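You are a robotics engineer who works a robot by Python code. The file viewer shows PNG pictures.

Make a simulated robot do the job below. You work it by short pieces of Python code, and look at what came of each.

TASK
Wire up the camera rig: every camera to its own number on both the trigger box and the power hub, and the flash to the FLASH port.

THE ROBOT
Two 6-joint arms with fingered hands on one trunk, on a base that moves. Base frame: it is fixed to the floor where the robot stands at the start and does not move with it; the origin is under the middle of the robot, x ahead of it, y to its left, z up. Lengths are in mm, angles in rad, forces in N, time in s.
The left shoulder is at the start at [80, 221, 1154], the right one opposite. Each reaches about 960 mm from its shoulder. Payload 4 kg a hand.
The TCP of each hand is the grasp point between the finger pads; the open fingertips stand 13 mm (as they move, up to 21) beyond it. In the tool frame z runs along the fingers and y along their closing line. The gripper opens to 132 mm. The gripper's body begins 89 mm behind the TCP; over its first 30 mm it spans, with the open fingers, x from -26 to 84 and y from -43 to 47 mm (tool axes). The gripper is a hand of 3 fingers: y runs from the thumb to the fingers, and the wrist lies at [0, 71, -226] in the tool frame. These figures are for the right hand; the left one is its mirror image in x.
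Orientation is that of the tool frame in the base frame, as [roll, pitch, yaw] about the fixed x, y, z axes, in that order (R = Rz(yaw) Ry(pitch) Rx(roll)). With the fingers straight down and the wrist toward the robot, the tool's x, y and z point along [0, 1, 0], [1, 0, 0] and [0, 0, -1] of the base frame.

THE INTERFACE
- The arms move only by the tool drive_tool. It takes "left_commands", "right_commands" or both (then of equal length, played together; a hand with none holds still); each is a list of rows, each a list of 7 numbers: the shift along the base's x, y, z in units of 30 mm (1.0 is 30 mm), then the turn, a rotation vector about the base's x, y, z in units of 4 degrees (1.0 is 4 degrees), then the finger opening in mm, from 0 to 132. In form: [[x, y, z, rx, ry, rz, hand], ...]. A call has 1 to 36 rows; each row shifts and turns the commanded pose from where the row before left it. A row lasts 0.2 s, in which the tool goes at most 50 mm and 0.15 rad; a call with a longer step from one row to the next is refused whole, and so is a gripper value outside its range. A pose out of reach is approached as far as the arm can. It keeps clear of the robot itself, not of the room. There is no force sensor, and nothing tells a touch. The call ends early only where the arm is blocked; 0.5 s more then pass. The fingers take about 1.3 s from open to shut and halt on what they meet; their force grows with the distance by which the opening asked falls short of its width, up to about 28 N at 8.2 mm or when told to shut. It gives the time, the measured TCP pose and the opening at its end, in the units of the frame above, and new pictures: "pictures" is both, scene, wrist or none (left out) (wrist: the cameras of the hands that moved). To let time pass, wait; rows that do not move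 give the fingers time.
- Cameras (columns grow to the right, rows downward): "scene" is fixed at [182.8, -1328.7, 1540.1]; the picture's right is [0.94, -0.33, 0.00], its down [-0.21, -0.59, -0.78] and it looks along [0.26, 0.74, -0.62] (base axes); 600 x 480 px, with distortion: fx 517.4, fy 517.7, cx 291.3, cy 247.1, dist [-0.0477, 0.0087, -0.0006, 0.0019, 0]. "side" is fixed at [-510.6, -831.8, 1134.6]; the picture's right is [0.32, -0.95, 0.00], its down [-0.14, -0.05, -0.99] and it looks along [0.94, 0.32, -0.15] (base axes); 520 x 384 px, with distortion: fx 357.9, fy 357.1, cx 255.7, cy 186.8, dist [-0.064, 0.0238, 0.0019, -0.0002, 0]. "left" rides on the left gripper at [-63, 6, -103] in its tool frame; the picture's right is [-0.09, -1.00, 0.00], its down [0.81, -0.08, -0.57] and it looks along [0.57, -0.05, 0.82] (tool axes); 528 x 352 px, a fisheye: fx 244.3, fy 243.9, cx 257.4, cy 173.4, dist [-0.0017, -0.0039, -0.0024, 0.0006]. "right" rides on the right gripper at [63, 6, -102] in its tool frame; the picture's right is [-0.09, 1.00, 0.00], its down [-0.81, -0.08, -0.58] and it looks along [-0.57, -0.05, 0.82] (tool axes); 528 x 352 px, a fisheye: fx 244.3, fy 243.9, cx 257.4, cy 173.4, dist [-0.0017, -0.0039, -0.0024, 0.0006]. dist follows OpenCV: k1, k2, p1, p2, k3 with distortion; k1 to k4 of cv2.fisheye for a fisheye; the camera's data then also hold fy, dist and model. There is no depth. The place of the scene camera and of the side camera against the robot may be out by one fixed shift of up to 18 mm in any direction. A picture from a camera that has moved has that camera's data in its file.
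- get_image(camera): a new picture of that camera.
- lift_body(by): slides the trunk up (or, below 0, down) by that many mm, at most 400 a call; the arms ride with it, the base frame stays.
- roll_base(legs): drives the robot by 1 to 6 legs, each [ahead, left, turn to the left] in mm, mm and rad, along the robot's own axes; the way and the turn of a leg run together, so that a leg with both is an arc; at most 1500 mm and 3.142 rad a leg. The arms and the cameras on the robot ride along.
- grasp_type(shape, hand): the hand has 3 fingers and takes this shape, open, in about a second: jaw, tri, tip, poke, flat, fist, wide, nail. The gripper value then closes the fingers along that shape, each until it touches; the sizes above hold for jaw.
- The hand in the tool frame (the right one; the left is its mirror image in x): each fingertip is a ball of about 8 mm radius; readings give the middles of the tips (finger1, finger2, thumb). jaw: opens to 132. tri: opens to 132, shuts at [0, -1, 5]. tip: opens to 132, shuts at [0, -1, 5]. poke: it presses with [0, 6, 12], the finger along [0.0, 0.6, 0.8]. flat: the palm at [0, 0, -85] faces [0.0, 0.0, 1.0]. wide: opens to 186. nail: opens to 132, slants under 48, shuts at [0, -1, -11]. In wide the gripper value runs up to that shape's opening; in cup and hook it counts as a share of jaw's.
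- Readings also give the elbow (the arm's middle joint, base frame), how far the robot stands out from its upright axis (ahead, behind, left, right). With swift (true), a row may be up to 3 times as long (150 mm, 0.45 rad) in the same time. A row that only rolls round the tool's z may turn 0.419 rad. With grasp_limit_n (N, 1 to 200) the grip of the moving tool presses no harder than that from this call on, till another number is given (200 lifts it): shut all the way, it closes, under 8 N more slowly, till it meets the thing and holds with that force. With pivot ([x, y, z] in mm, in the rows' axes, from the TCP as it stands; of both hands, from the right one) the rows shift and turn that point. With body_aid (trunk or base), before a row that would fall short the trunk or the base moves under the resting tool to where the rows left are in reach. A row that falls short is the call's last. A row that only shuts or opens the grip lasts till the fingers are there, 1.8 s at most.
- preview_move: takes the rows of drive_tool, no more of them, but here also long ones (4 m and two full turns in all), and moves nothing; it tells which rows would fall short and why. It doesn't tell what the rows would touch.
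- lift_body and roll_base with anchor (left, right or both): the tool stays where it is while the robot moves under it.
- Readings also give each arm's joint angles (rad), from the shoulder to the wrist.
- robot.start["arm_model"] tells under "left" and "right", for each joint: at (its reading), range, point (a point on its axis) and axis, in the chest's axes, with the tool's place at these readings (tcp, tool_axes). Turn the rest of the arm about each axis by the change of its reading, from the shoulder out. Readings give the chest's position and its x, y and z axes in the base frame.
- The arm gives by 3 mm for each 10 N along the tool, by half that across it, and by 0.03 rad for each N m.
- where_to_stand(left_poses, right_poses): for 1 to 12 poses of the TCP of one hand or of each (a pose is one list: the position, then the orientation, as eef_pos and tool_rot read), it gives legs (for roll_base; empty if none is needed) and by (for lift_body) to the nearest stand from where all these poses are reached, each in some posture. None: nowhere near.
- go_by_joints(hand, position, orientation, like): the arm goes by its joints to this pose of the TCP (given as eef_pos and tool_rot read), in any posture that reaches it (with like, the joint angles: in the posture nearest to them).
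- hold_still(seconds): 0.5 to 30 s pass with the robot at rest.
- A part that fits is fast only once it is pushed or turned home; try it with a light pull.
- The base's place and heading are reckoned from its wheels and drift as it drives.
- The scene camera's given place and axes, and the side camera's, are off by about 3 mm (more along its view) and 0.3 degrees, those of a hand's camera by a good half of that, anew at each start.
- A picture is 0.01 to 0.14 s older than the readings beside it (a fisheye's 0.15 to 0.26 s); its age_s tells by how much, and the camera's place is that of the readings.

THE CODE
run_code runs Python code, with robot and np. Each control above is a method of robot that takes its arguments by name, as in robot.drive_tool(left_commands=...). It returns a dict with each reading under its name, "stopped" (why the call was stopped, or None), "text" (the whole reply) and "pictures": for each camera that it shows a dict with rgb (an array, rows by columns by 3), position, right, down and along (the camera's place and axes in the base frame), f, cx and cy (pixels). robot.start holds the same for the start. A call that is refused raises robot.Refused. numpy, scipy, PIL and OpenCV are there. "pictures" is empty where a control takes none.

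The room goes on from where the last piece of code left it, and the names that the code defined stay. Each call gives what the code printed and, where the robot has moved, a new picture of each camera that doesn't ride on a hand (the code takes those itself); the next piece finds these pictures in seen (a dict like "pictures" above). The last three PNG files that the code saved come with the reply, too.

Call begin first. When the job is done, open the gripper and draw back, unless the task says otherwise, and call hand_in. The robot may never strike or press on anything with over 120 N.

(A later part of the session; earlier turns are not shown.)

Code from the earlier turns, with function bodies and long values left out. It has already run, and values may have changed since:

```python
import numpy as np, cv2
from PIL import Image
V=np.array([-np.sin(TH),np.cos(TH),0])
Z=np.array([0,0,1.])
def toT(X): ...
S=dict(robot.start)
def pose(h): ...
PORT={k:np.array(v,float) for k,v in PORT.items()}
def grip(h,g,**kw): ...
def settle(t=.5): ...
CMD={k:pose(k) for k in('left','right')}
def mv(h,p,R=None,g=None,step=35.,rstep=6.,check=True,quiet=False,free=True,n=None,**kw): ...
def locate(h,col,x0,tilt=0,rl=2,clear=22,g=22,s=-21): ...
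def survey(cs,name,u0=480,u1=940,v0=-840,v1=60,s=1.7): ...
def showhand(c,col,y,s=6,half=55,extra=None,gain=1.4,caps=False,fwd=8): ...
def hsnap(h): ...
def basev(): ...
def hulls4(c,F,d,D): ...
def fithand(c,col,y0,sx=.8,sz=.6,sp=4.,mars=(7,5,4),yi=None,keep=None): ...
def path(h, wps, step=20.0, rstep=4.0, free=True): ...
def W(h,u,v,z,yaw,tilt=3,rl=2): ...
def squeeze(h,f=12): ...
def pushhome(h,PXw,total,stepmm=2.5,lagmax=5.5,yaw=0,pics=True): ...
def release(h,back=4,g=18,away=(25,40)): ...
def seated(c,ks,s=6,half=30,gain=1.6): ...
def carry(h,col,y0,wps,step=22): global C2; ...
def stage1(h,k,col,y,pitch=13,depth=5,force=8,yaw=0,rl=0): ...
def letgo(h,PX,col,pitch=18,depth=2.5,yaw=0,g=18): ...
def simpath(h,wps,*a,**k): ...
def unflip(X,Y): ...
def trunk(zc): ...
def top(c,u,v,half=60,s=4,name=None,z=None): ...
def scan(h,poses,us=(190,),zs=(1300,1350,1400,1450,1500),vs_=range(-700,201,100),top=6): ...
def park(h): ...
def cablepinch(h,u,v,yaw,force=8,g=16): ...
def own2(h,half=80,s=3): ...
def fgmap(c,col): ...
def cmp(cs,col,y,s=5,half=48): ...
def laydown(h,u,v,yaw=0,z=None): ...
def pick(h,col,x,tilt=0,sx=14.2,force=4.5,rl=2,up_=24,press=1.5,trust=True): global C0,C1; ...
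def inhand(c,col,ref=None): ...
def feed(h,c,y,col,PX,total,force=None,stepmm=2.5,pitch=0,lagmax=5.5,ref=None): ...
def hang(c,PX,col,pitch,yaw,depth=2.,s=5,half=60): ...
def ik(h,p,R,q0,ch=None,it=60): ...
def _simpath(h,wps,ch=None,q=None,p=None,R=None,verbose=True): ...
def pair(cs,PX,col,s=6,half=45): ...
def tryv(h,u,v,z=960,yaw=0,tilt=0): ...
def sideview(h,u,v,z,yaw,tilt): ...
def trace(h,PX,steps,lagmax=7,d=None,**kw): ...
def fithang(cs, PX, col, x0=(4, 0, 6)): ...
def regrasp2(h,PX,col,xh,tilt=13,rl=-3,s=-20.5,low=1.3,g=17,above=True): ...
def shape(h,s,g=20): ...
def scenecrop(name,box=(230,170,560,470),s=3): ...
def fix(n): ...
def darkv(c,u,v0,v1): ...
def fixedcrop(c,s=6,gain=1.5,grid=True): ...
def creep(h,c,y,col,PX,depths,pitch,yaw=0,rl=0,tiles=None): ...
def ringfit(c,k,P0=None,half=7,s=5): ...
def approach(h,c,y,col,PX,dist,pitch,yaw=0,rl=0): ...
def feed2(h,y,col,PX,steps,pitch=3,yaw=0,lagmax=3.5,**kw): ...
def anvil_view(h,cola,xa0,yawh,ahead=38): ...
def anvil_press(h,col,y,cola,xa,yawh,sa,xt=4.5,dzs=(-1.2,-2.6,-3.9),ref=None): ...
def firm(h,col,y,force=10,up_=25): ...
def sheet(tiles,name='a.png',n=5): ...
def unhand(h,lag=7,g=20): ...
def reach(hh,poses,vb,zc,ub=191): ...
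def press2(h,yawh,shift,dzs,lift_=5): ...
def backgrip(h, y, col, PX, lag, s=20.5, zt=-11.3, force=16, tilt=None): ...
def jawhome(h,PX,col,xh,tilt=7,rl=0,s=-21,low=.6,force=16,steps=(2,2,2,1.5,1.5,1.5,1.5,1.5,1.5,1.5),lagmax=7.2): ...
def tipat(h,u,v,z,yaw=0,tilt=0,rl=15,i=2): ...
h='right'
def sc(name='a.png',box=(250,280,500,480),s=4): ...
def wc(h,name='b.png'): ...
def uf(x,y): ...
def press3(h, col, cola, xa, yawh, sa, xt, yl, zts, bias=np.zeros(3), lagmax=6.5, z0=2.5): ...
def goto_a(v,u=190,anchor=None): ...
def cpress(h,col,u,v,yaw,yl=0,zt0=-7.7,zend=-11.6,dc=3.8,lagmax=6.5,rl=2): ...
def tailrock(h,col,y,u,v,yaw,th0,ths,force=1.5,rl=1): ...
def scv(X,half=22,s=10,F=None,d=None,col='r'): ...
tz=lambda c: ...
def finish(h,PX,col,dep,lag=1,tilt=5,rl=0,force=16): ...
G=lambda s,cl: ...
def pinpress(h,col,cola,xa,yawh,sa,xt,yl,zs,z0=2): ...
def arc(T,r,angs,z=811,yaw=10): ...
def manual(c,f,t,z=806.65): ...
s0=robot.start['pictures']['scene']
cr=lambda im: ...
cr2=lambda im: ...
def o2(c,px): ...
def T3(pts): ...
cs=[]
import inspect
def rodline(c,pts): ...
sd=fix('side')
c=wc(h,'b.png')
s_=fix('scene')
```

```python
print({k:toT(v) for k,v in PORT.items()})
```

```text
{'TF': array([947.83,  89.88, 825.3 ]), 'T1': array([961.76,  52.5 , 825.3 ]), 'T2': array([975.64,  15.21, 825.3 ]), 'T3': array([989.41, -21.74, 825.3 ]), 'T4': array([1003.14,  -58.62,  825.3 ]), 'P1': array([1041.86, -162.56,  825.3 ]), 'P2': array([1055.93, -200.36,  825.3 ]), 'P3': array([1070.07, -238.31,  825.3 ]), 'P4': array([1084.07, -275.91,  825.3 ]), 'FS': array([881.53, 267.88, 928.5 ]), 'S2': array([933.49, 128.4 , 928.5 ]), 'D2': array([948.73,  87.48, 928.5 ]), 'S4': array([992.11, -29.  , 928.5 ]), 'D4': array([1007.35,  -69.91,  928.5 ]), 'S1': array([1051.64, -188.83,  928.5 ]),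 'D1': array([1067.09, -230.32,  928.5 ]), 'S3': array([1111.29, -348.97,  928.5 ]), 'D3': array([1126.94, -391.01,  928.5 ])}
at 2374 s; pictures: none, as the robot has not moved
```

```python
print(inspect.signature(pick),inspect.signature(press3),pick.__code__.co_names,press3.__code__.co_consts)
mv(h,*W(h,620,-40,1000,10,3,0))
goto_a(100,190)
shape(h,'nail',132)
cs=[]
for (u,v) in [(740,-90),(680,-230)]:
    mv(h,*W(h,u,v,960,0,0,0),quiet=True);settle();cs.append(hsnap(h))
survey(cs,'a.png',560,940,-420,70,s=2.6);
print(S['chest position'])
```

```text
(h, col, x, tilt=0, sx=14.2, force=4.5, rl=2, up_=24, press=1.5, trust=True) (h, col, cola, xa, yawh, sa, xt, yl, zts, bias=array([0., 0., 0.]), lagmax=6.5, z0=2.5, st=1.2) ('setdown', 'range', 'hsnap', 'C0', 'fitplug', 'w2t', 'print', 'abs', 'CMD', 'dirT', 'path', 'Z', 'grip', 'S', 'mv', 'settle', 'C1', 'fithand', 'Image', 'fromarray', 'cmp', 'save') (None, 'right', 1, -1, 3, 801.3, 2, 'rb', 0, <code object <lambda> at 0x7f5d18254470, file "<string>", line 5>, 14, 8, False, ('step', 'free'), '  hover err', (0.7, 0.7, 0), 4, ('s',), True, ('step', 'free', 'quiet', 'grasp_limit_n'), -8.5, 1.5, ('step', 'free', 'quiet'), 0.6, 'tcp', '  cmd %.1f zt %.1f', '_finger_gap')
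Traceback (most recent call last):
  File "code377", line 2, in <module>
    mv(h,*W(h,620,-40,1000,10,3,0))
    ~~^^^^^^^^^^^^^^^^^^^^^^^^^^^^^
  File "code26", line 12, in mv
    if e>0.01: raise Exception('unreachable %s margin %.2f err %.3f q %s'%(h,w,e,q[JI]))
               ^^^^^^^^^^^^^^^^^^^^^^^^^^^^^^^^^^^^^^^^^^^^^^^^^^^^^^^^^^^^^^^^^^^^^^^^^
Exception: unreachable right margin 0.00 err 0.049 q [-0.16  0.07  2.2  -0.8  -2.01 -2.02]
at 2374 s; pictures: none, as the robot has not moved
```

```python
print(S['chest position'],S['right_joint_angles'] if 'right_joint_angles' in S else [k for k in S])
for cand in [(680,-60,970,15,3,0),(700,-100,960,10,3,0),(680,0,980,25,3,0)]:
    print(cand,simpath(h,[W(h,*cand)],verbose=False)[1:])
for vb in (60,100,140):
  for zc in (1320,1360,1400):
    print(vb,zc,reach('right',[(835,-43,800,-2,0,2),(835,-43,840,-2,0,2),(775,-140,812,14,0,1),(775,-140,812,6,0,1)],vb,zc))
```

```text
[221.6, 115.8, 1399.1] ['stopped', 'text', 'time_s', 'left_eef_pos', 'left_tool_rot', 'left_finger_gap', 'left_shape', 'left_fingertips', 'left_joint angles', 'left_elbow', 'right_eef_pos', 'right_tool_rot', 'right_finger_gap', 'right_shape', 'right_fingertips', 'right_joint angles', 'right_elbow', 'trunk travel left (down, up)', 'robot x, y, heading', 'stands out', 'chest position', 'chest axes', 'pictures', 'arm_model', "left joints allow a turn about the tool's z of", "right joints allow a turn about the tool's z of"]
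(680, -60, 970, 15, 3, 0) (np.float64(0.058318068138438095), np.float64(1.3281504426123212e-05))
(700, -100, 960, 10, 3, 0) (np.float64(0.06262105260297601), np.float64(1.7432585743099716e-05))
(680, 0, 980, 25, 3, 0) (np.float64(0.0695459367007969), np.float64(2.250679214809323e-05))
60 1320 [0.17, 0.08, 0.26, 0.18]
60 1360 [0.27, 0.17, 0.35, 0.27]
60 1400 [0.4, 0.27, 0.44, 0.36]
100 1320 [0.19, 0.1, 0.3, 0.23]
100 1360 [0.28, 0.19, 0.39, 0.31]
100 1400 [0.4, 0.28, 0.48, 0.4]
140 1320 [0.21, 0.13, 0.35, 0.27]
140 1360 [0.31, 0.21, 0.44, 0.36]
140 1400 [0.42, 0.31, 0.53, 0.45]
at 2374 s; pictures: none, as the robot has not moved
```

```python
mv(h,*W(h,700,-100,950,12,3,0))
goto_a(60,190)
shape(h,'nail',132)
cs=[]
for (u,v) in [(780,-80),(700,-230)]:
    mv(h,*W(h,u,v,925,5,0,0),quiet=True);settle();cs.append(hsnap(h))
survey(cs,'a.png',560,940,-420,70,s=2.6);
print(S['chest position'])
```

```text
right at [ 700.26 -100.87  949.2 ] err [ 0.26 -0.87 -0.8 ] [0.04 0.26 0.26] gap 20.6 t 2375.6
base None [189.44  65.01] 0.14540671382961207 [ 724.83 -223.36  949.  ] [ 580.07  561.39 1020.3 ] 1400.4
[201.5, -8.3, 1400.4]
at 2383 s; pictures: scene, side, a.png
```

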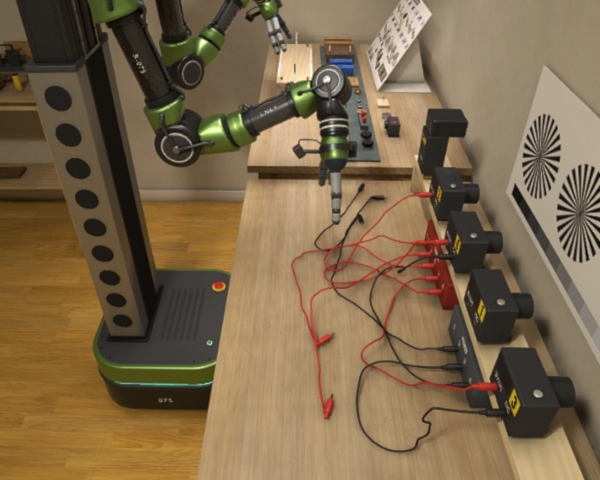

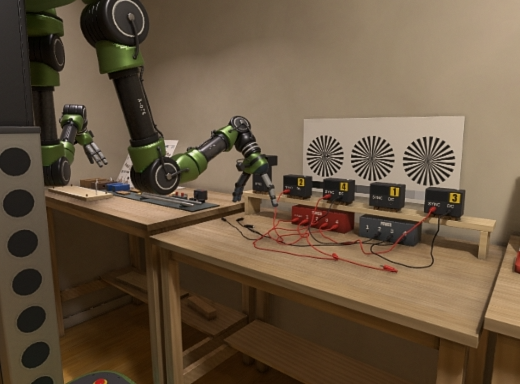

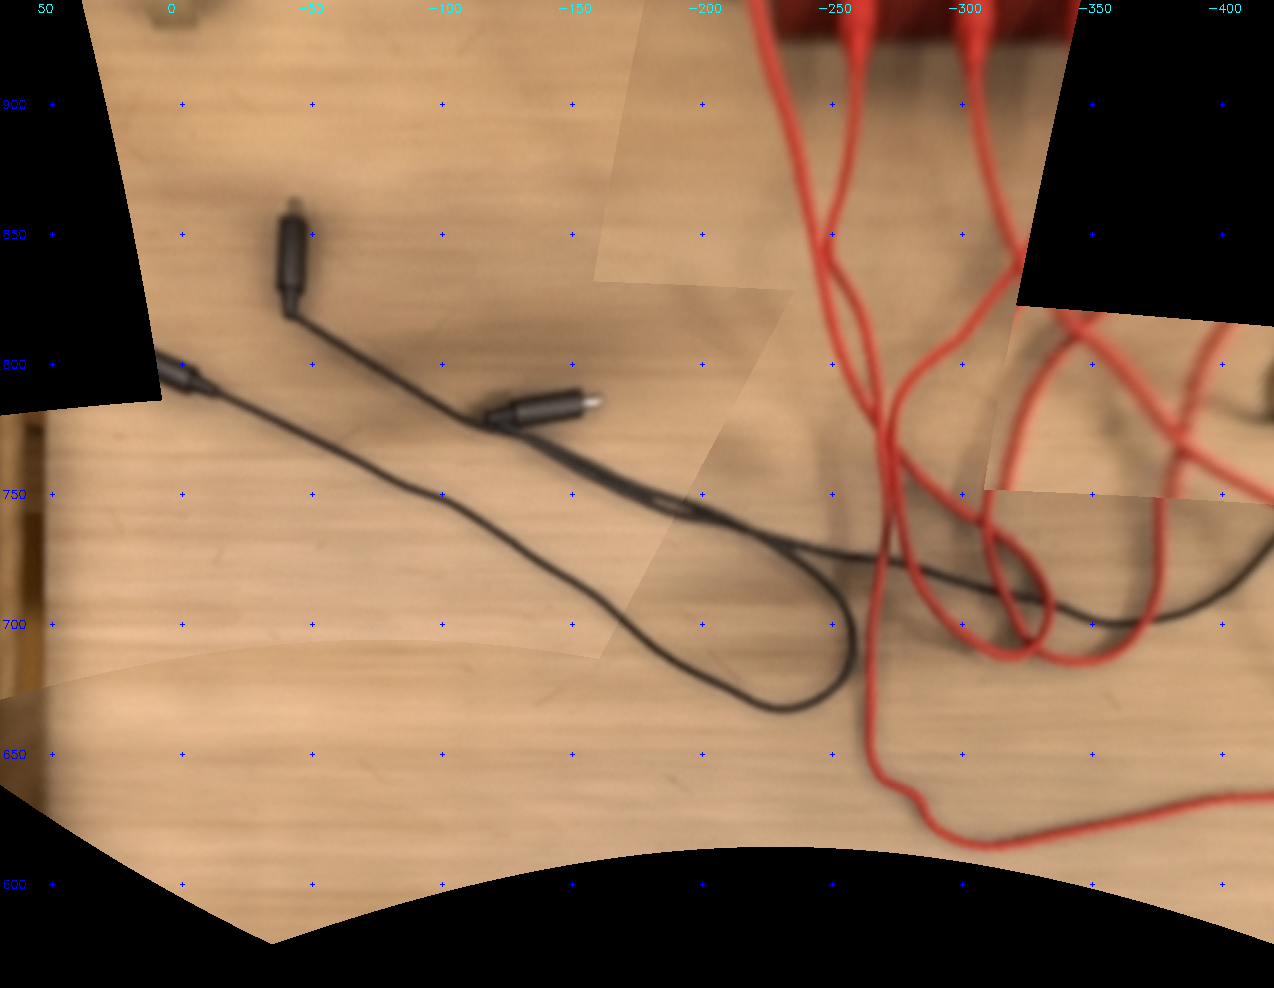

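```python
grip(h,18,grasp_limit_n=200)
mv(h,*W(h,820,-60,880,-2,0,2),quiet=True)
x,t1=locate(h,'k',[856,-42,-2],g=18,s=-15,clear=14)
x,t2=locate(h,'k',[x[0],x[1],x[3]],g=18,s=-15,clear=14)
Image.fromarray(np.hstack([t1,t2])).save('c.png')
print(S['right_finger_gap'])
```

```text
plug [851.36 -42.9  806.68  -0.85   0.07] 0.55
plug [851.7  -42.92 806.69  -1.96   0.12] 0.60
17.8
at 2391 s; pictures: scene, side, c.png
```

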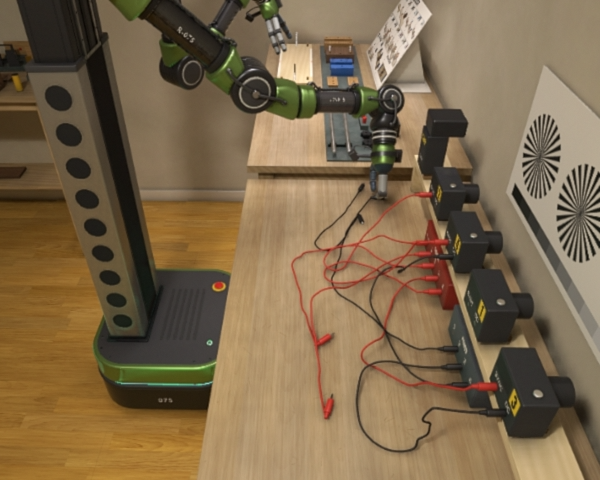

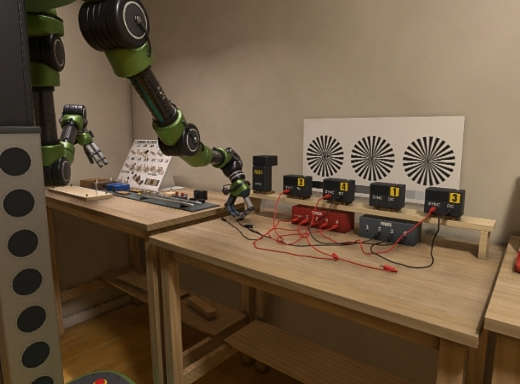

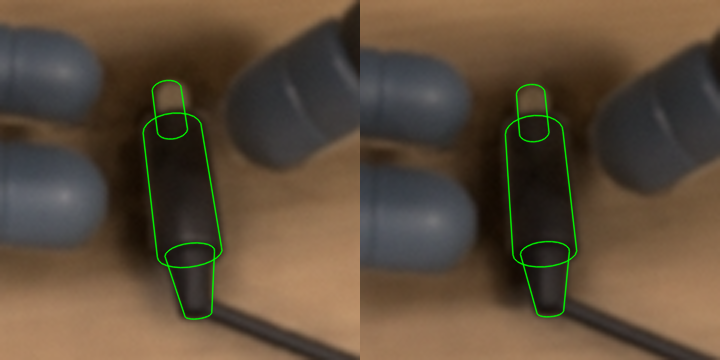

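```python
y=pick(h,'k',x,sx=14)
print(y,S['right_finger_gap'])
```

```text
right at [837.84 -42.53 797.9 ] err [ 0.59 -1.16  1.52] [-0.25 -0.05 -0.05] gap 18.1 t 2392.4
[[12.0, 17.3, -11.3], [-12.5, 17.4, -9.9], [-0.2, -17.4, -12.9]]
before closing [-14.7   -0.73  -7.73   0.62   0.24] 0.60
in hand [-14.34   0.03  -8.7    0.32  -5.02] 0.54 7.2
[-14.34   0.03  -8.7    0.32  -5.02] 7.2
at 2395 s; pictures: scene, side, a.png
```

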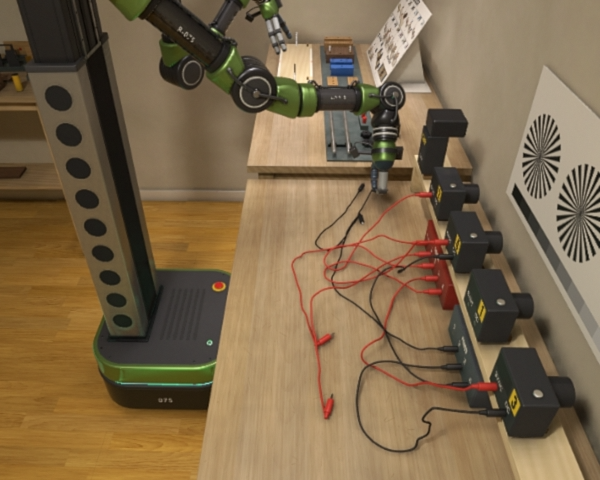

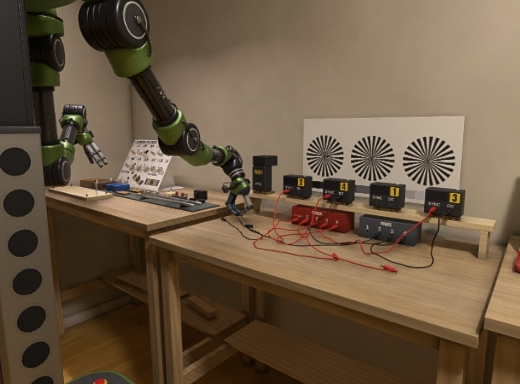

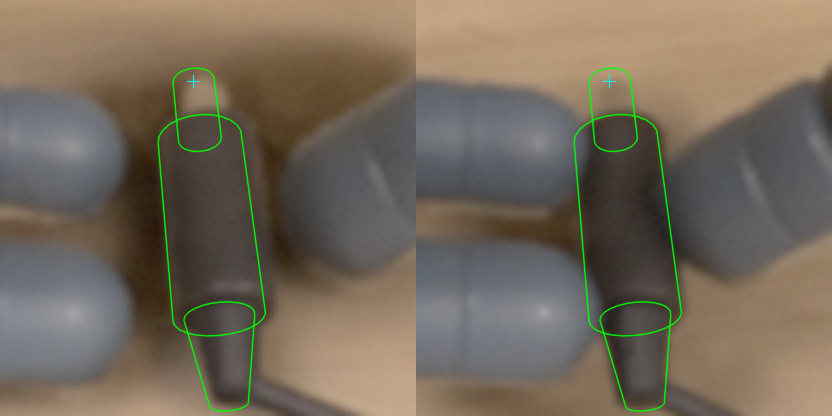

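```python
xa,t,c=anvil_view(h,'k',[785,-152,-80],14)
Image.fromarray(np.hstack([t,fixedcrop(c,s=4)])).save('c.png')
c=wc(h)
```

```text
anvil [ 783.8  -151.88  806.65  -83.6    -0.04] 0.53 gap 7.1
at 2397 s; pictures: scene, side, c.png, b.png
```

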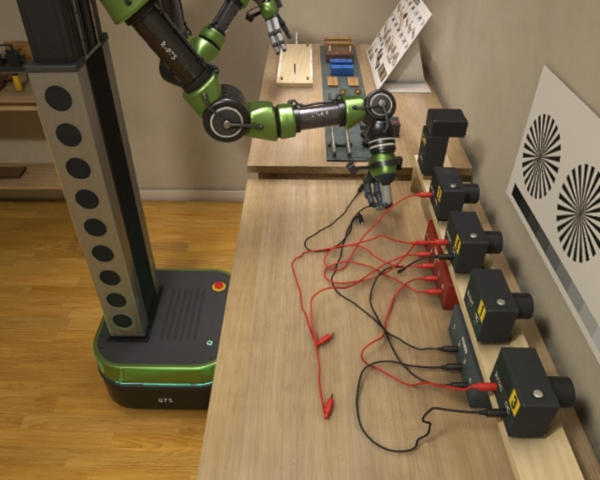

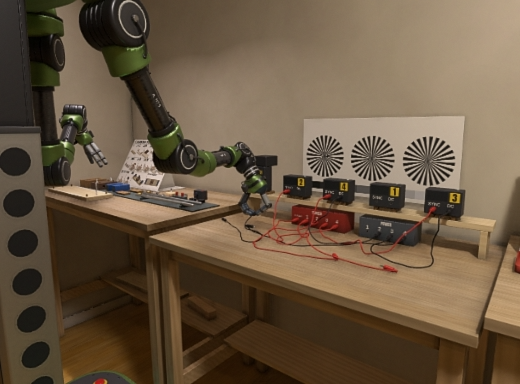

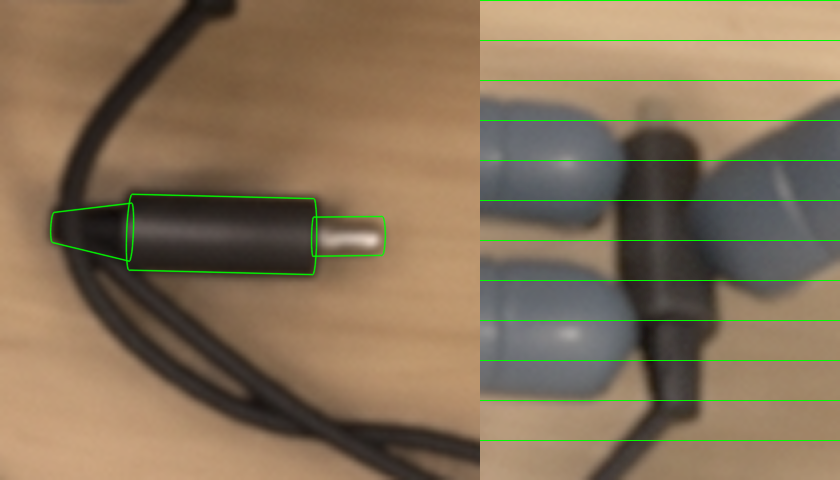

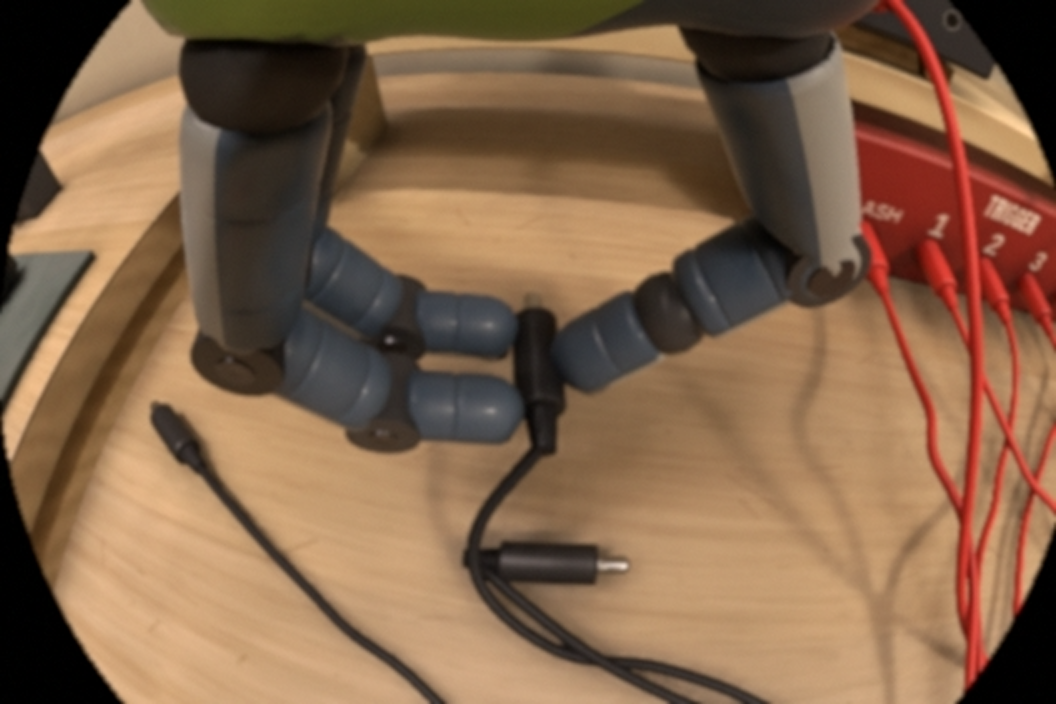

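```python
tl=press3(h,'k','k',xa,xa[3]+94,-3.5,1.8,0,(-7.6,-9.7),st=.8)
p,R=CMD[h];grip(h,0,grasp_limit_n=3.5);mv(h,p+Z*10,R,step=3,quiet=True);settle();c=hsnap(h)
tl=list(tl)+[fixedcrop(c,s=4)]
Image.fromarray(np.hstack(tl)).save('c.png');print(S['right_finger_gap'])
y1,e=fithand(c,'k',[-14.2,0,-11,0,0],sx=.3,sz=3,sp=6);print(y1,e)
c=wc(h)
```

```text
path end [ 785.83 -147.76  813.5 ] gap 7.1 t 2399.3
  hover err [0.36 0.18 0.95]
  cmd -8.4 zt -7.0 7.1
  cmd -9.2 zt -7.1 7.1
  cmd -10.0 zt -7.7 7.2
  cmd -10.8 zt -7.9 7.3
  cmd -11.6 zt -8.4 7.4
  cmd -12.4 zt -8.1 7.5
  cmd -13.2 zt -12.2 7.1
7.0
[-12.98   2.64 -17.56   6.32 -13.78] 0.5606685072922736
at 2411 s; pictures: scene, side, b.png
```

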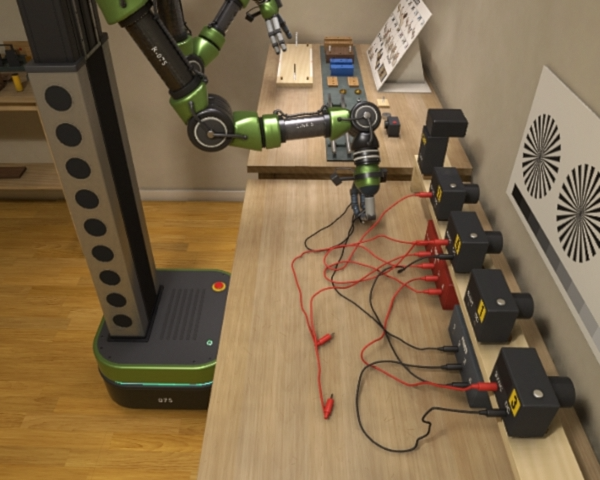

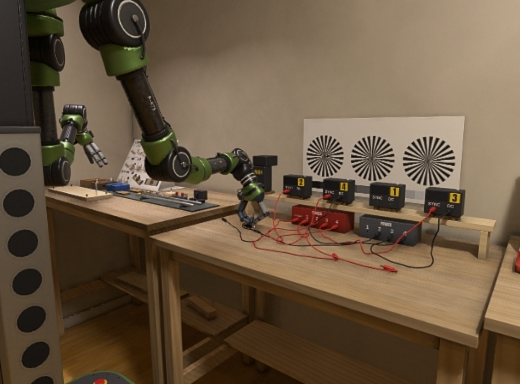

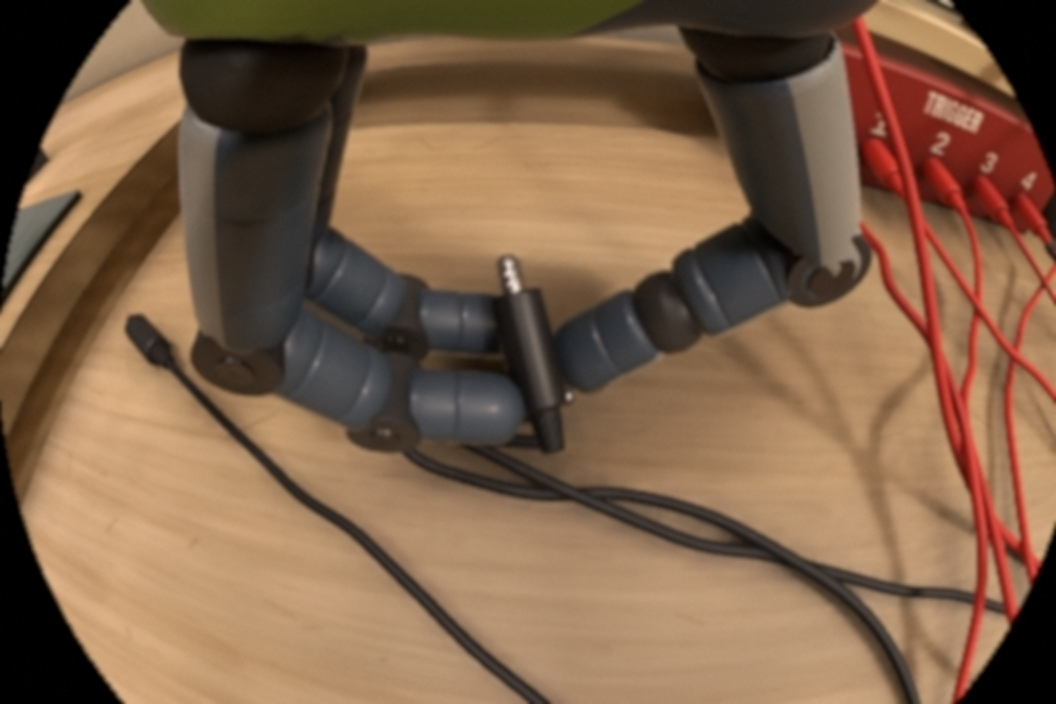

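```python
print(len(tl),[t.shape for t in tl])
Image.fromarray(np.hstack(tl[-4:])).save('c.png')
Image.fromarray(np.hstack([showhand(c,'k',y1,s=6,half=50,caps=True),scv(pose(h)[0],half=20,s=15)])).save('a.png')
print(S['right_fingertips'])
```

```text
9 [(480, 360, 3), (480, 360, 3), (480, 360, 3), (480, 360, 3), (480, 360, 3), (480, 360, 3), (480, 360, 3), (480, 360, 3), (480, 360, 3)]
[[12.6, 10.9, -11.1], [-12.2, 9.9, -10.2], [-0.1, -12.6, -12.7]]
at 2411 s; pictures: c.png, a.png
```

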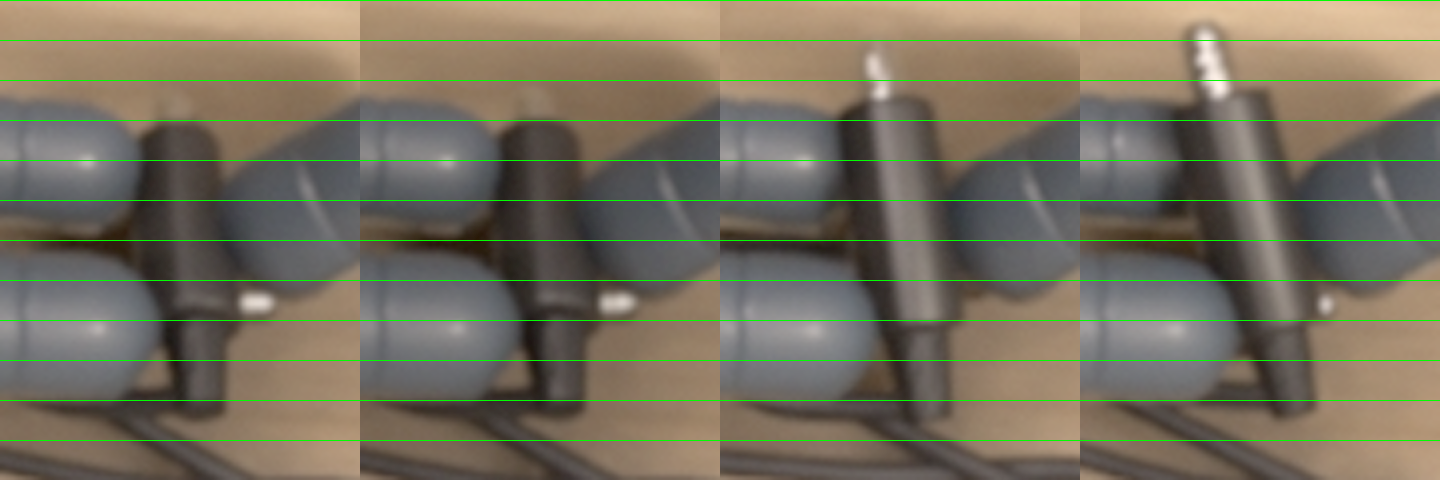

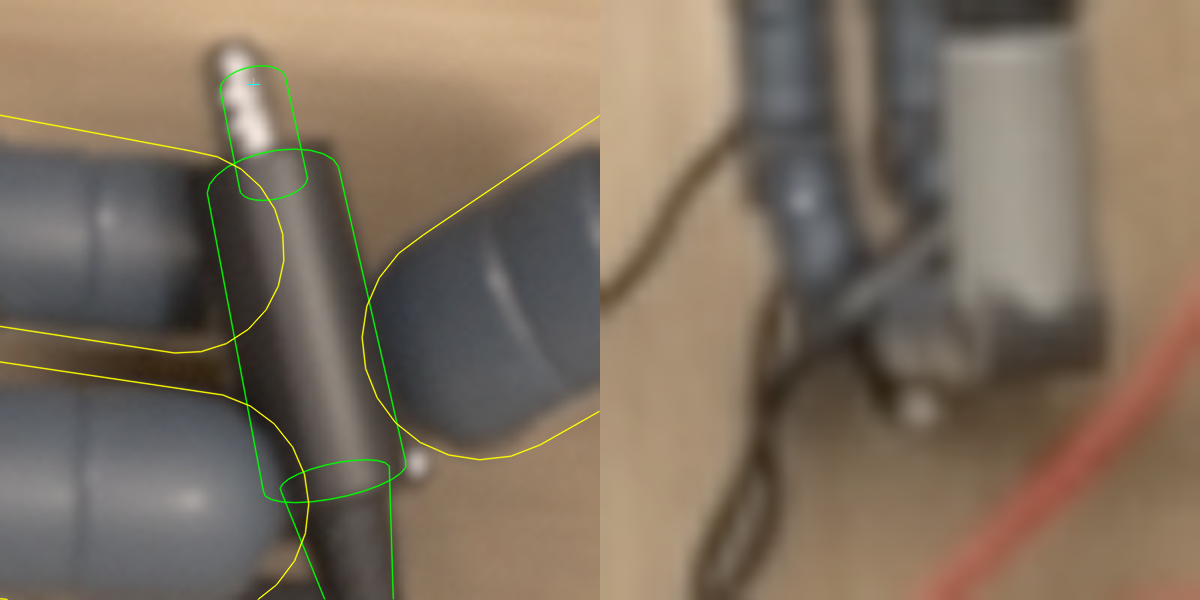

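```python
y2,e=fithand(c,'k',[-12,2.6,-19,8,-30],sx=1,sz=2,sp=6);print(y2,e)
t0=showhand(c,'k',y2,s=4,half=60,caps=False)
mv(h,*W(h,822,-85,830,5,0,1),quiet=True,step=12)
tl=tailrock(h,'k',y2,822,-85,5,0,[6,12])
Image.fromarray(np.hstack([t0]+tl)).save('c.png');print(S['right_finger_gap'],toT(pose(h)[0]))
```

```text
[ -9.51   3.22 -23.05   8.81 -29.83] 0.5804286608052861
path end [821.67 -85.36 800.3 ] gap 7.0 t 2414.8
  err [-0.24 -0.32  0.85]
swing err [0.18 1.05 1.  ] 7.1
swing err [-2.02 -0.8   1.  ] 7.1
7.3 [822.5  -85.58 798.6 ]
at 2419 s; pictures: scene, side, c.png
```

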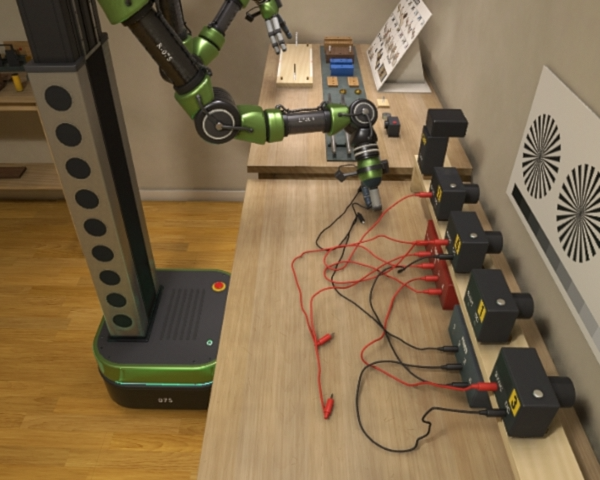

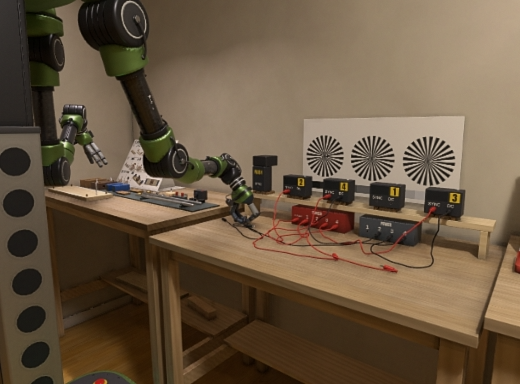

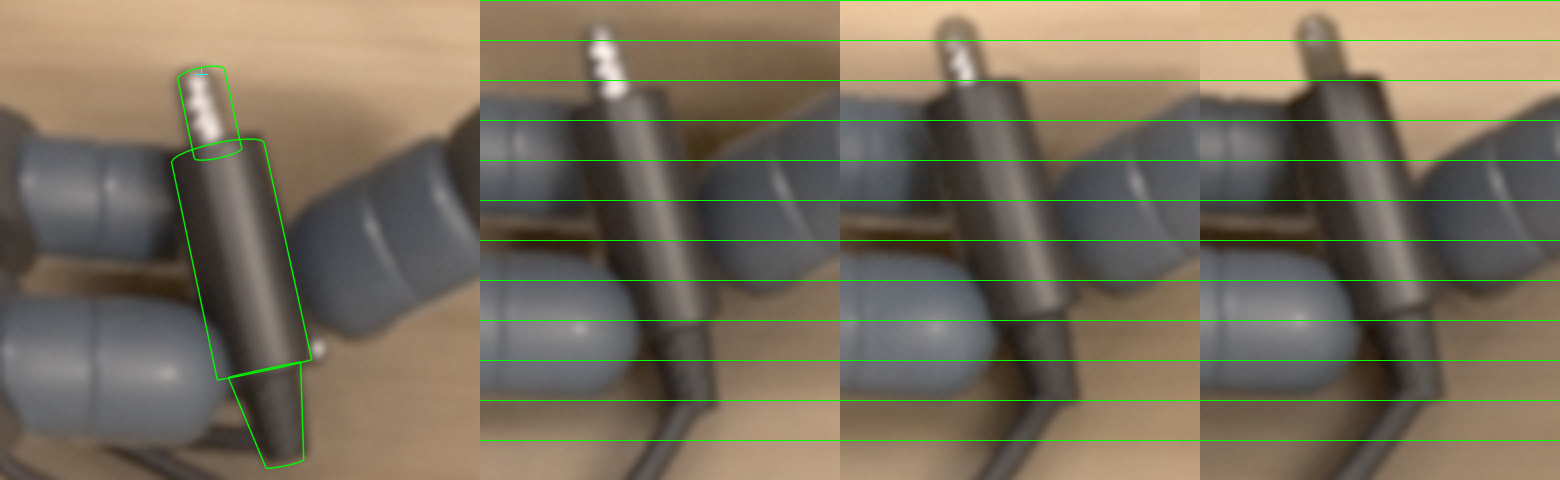

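```python
mv(h,*W(h,826,-80,806,0,0,2),step=4,quiet=True)
mv(h,*W(h,826,-80,798.5,0,0,2),step=3,quiet=True,free=False)
grip(h,20,grasp_limit_n=200);settle()
p,R=CMD[h];mv(h,p+Z*16,R,step=6,quiet=True);settle()
c=wc(h)
```

```text
at 2425 s; pictures: scene, side, b.png
```

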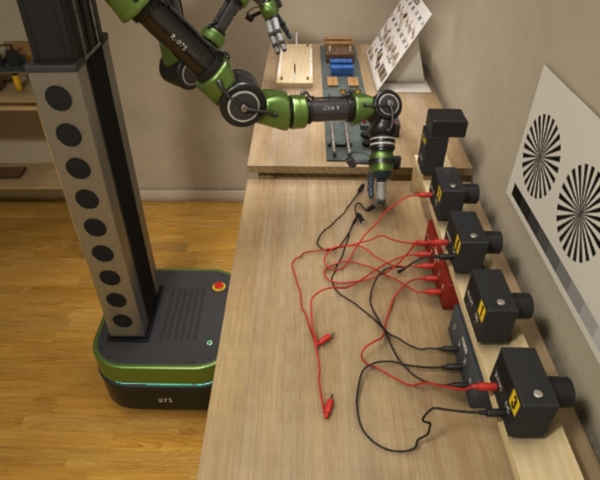

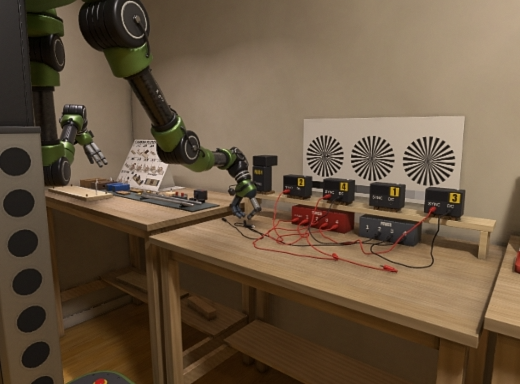

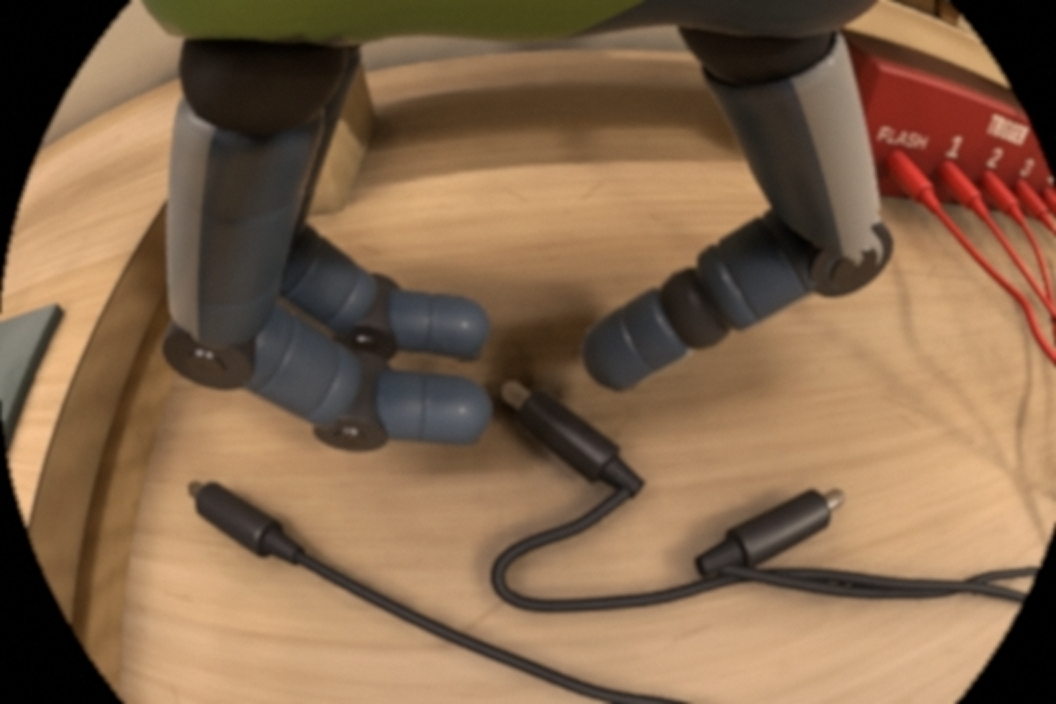

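```python
xm=manual(c,(522,402),(640,488))
top(c,800,-80,half=80,s=5,name='a.png')
print(reach('right',[(810,-85,799,xm[3],0,2),(810,-85,815,xm[3],0,2)],basev(),1400))
```

```text
[827.71 -76.44 806.65  44.1    0.  ] 38.84206520611121
[0.76, 0.71]
at 2425 s; pictures: a.png
```

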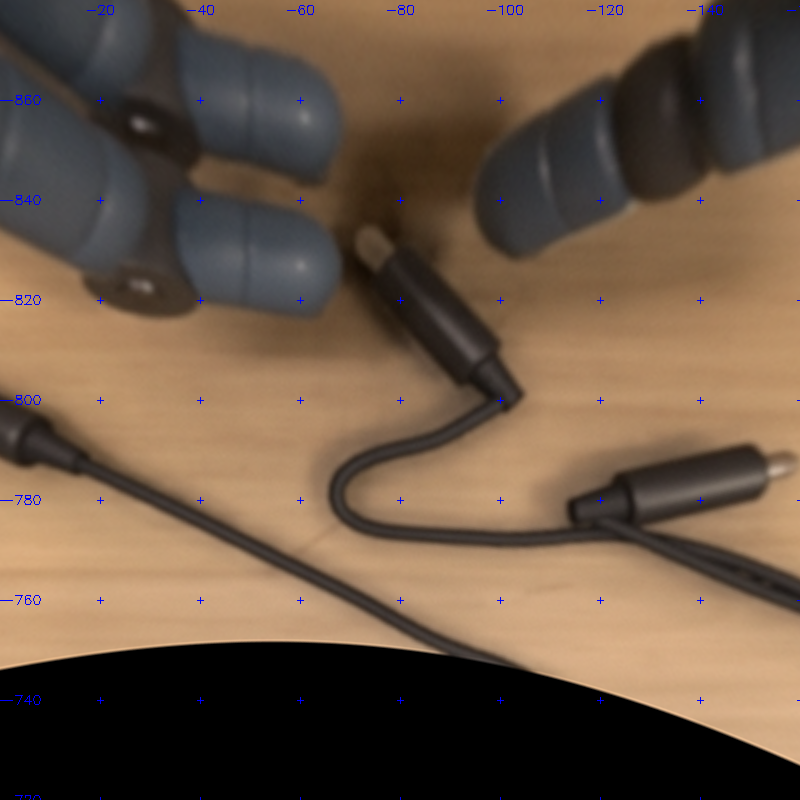

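```python
mv(h,*W(h,790,-80,860,45,0,2),quiet=True)
grip(h,100,grasp_limit_n=200);settle();print(S['right_fingertips'])
wp=arc((801,-102),33,[80,65,50,35,20,12],z=811,yaw=62)
for p,R in wp[:1]+wp[-1:]: print(np.round([toT(p+R@np.array(t)) for t in S['right_fingertips']],0).tolist())
print(simpath(h,wp,verbose=False)[1:])
```

```text
[[11.7, 58.1, 4.4], [-12.4, 57.9, 4.8], [-0.3, -58.9, 3.5]]
[[701.0, -27.0, 840.0], [712.0, -6.0, 840.0], [807.0, -70.0, 811.0]]
[[728.0, -53.0, 840.0], [739.0, -31.0, 840.0], [833.0, -95.0, 811.0]]
(np.float64(0.5402418812758016), np.float64(9.763037440352949e-05))
at 2429 s; pictures: scene, side
```

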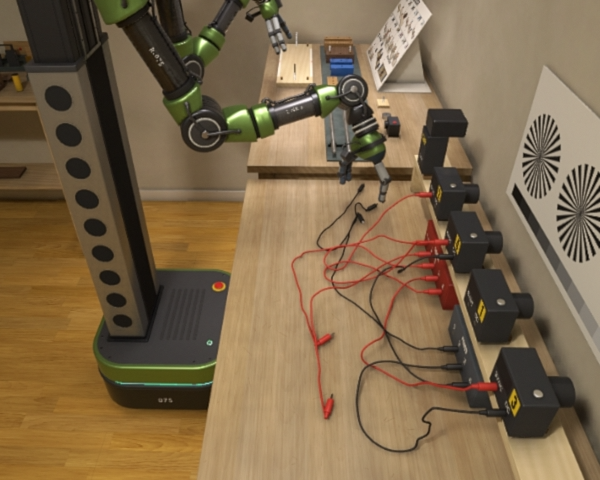

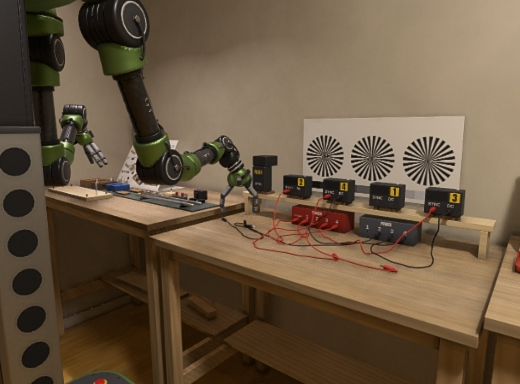

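```python
path(h,[(wp[0][0]+Z*25,wp[0][1]),wp[0]],step=12)
path(h,wp[1:],step=6)
p,R=CMD[h];path(h,[(p+V*4,R),(p+V*4+Z*30,R)],step=10)
grip(h,18)
mv(h,*W(h,830,-105,835,10,0,2),quiet=True);settle()
c=wc(h);top(c,810,-100,half=70,s=5,name='a.png');
```

```text
path end [755.65 -44.15 830.3 ] gap 98.8 t 2431.4
path end [783.84 -69.13 829.6 ] gap 98.8 t 2433.8
path end [783.68 -64.71 859.3 ] gap 98.8 t 2435.1
at 2440 s; pictures: scene, side, b.png, a.png
```

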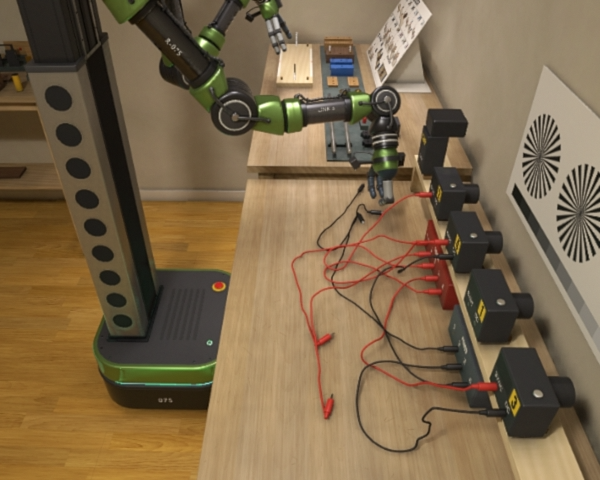

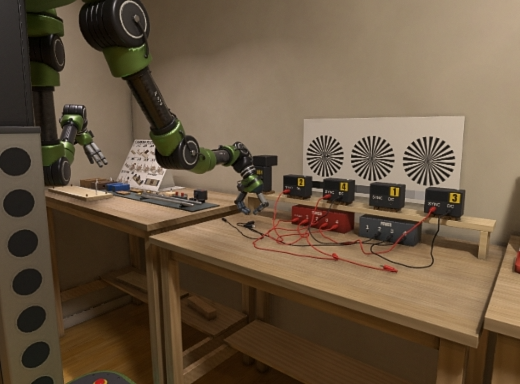

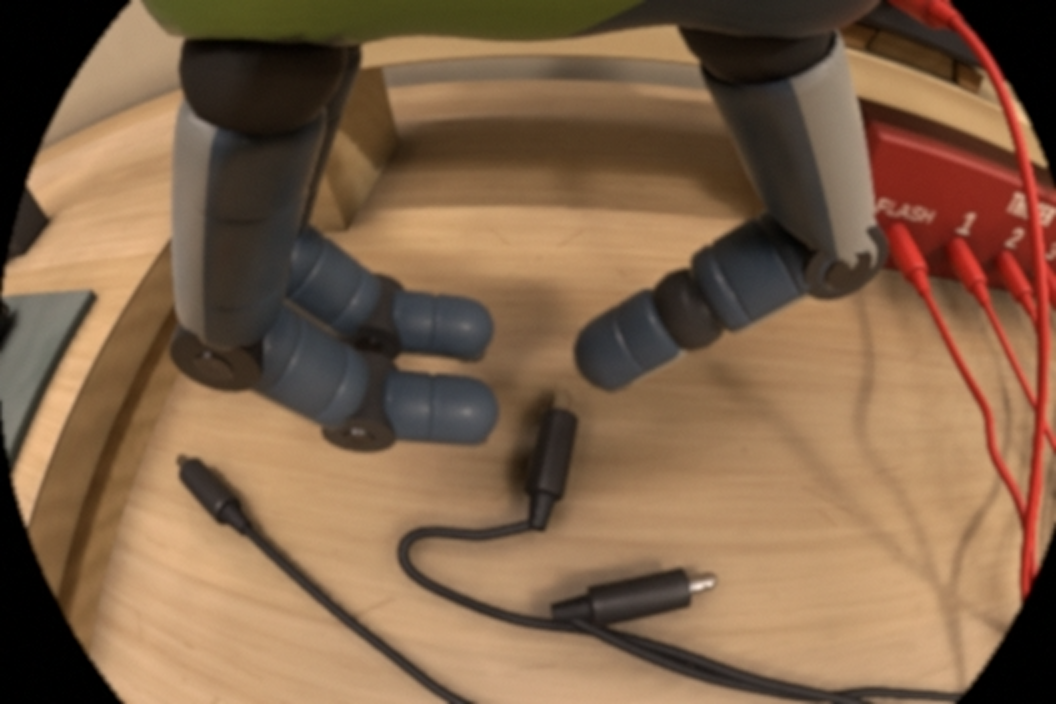

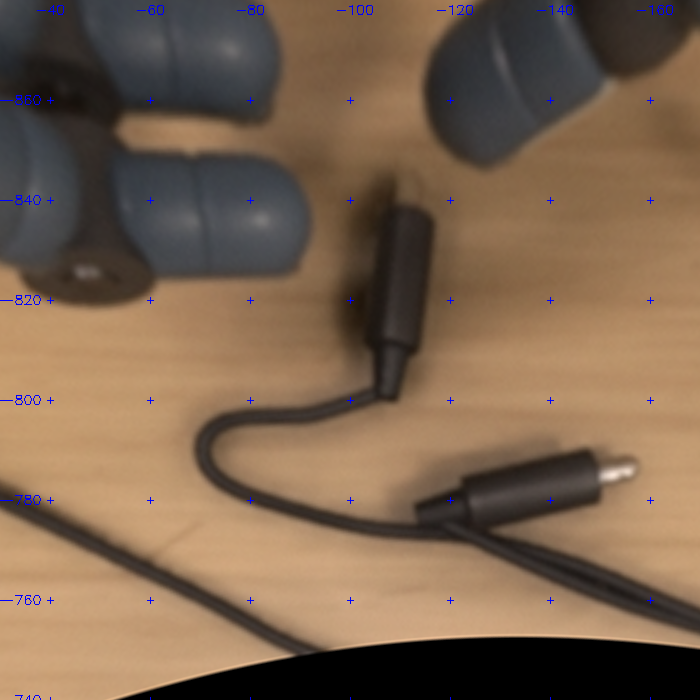

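```python
x,t1=locate(h,'k',[836,-111,-6],g=18,s=-15,clear=14)
x,t2=locate(h,'k',[x[0],x[1],x[3]],g=18,s=-15,clear=14)
y=pick(h,'k',x,sx=13.8)
if 6<S['right_finger_gap']<9:
    xa,t,c=anvil_view(h,'k',[785,-150,-79],14)
    Image.fromarray(np.hstack([t,fixedcrop(c,s=4)])).save('c.png')
```

```text
plug [ 835.66 -111.87  806.69   -8.18    0.09] 0.61
plug [ 835.69 -111.13  806.69   -8.88    0.08] 0.60
right at [ 822.02 -107.88  798.5 ] err [0.3  0.01 2.12] [-0.07  0.01  0.22] gap 18.0 t 2444.4
[[11.5, 17.1, -11.1], [-12.1, 17.1, -11.5], [0.5, -17.1, -12.8]]
before closing [-14.75  -0.84  -7.74   0.31   0.17] 0.63
path end [ 823.97 -108.53  798.5 ] gap 18.2 t 2445.6
before closing [-13.29  -0.44  -7.74  -0.06   0.07] 0.62
in hand [-13.36  -0.1   -8.33  -0.19  -0.7 ] 0.52 8.2
anvil [ 787.   -151.21  806.68  -79.04   -0.14] 0.44 gap 8.2
at 2451 s; pictures: scene, side, a.png, c.png
```

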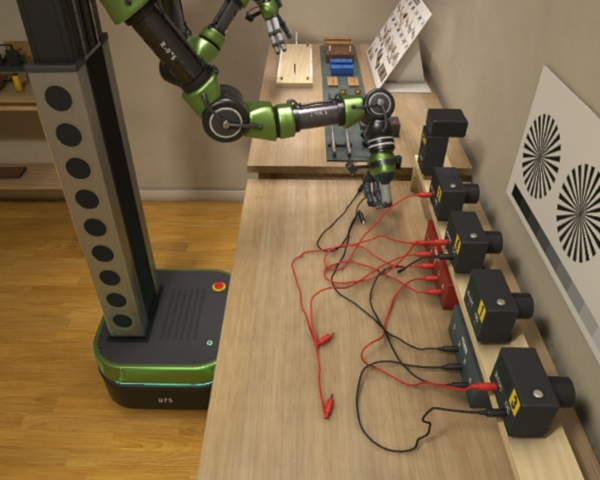

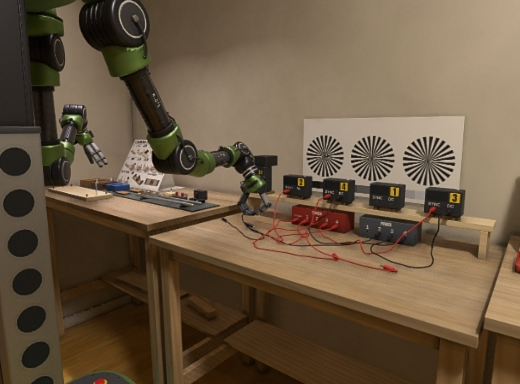

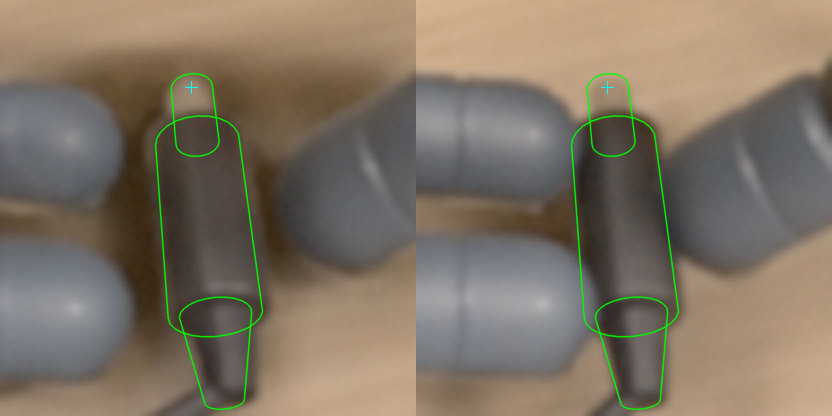

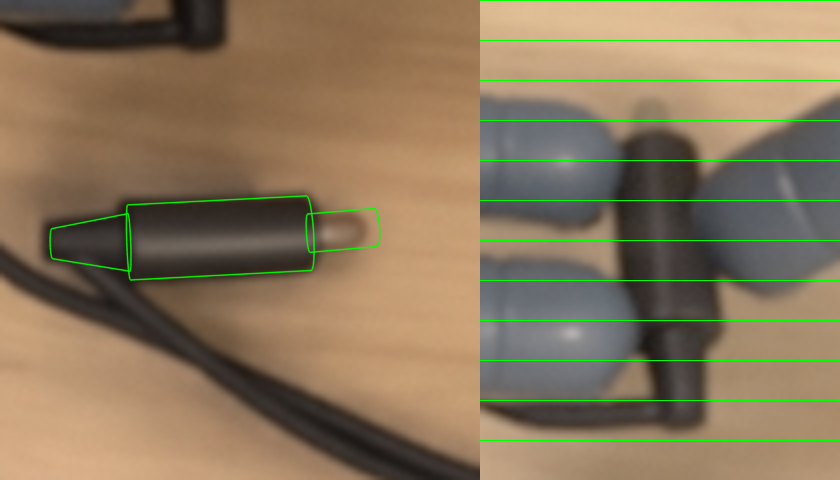

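```python
import dis,io
b=io.StringIO();dis.dis(press3,file=b)
out=[];
for l in b.getvalue().splitlines():
    if '(' in l: out.append(l[l.index('(')+1:].rstrip(')').replace(' + NULL','').replace('NULL + ',''))
    elif 'JUMP' in l or 'FOR_ITER' in l or 'RETURN' in l: out.append('<'+l.split()[-2 if l.split()[-1].isdigit() else -1]+'>')
print(' '.join(out))
```

```text
xt yl A_ R sg h 'right' bool(== to L1 1 to L2 -1 sg frT xa None 3 dirT xa 3 sa * + A_ 801.3 2 DIM cola 'rb' * + DIM col 'rb' + A_ 2 graspR h, yawh 0 1 R A_ R sg xt yl <code object <lambda> at 0x7f5d18254470, file "<string>", line 5> closure P P zts 0 p path h, p Z 14 * + R p Z z0 * + R 8 False ('step', 'free' settle pose h 0 p - Z z0 * - e print '  hover err' toT e e np array|self (0.7, 0.7, 0 * cor fixedcrop hsnap h 4 ('s', tiles mv h, p cor + R 2 False True 1 ('step', 'free', 'quiet', 'grasp_limit_n' 0 dz dz -8.5 bool(> to L6 dz st -= dz mv h, p cor + Z dz * + R 1.5 False True ('step', 'free', 'quiet' settle 0.6 hsnap h c c 'tcp' 2 A_ 2 - zt print '  cmd %.1f zt %.1f' zts 0 dz + zt % S h '_finger_gap' + tiles append|self fixedcrop c 4 ('s', zt zts 1 bool(< to L4 zt zts 0 dz + - lagmax bool(> to L5 tiles <RETURN_VALUE> dz -8.5 bool(> to L6 to L3 tiles <RETURN_VALUE> A_ R np array|self sg xt * yl zt @ - <RETURN_VALUE>
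at 2451 s; pictures: none, as the robot has not moved
```

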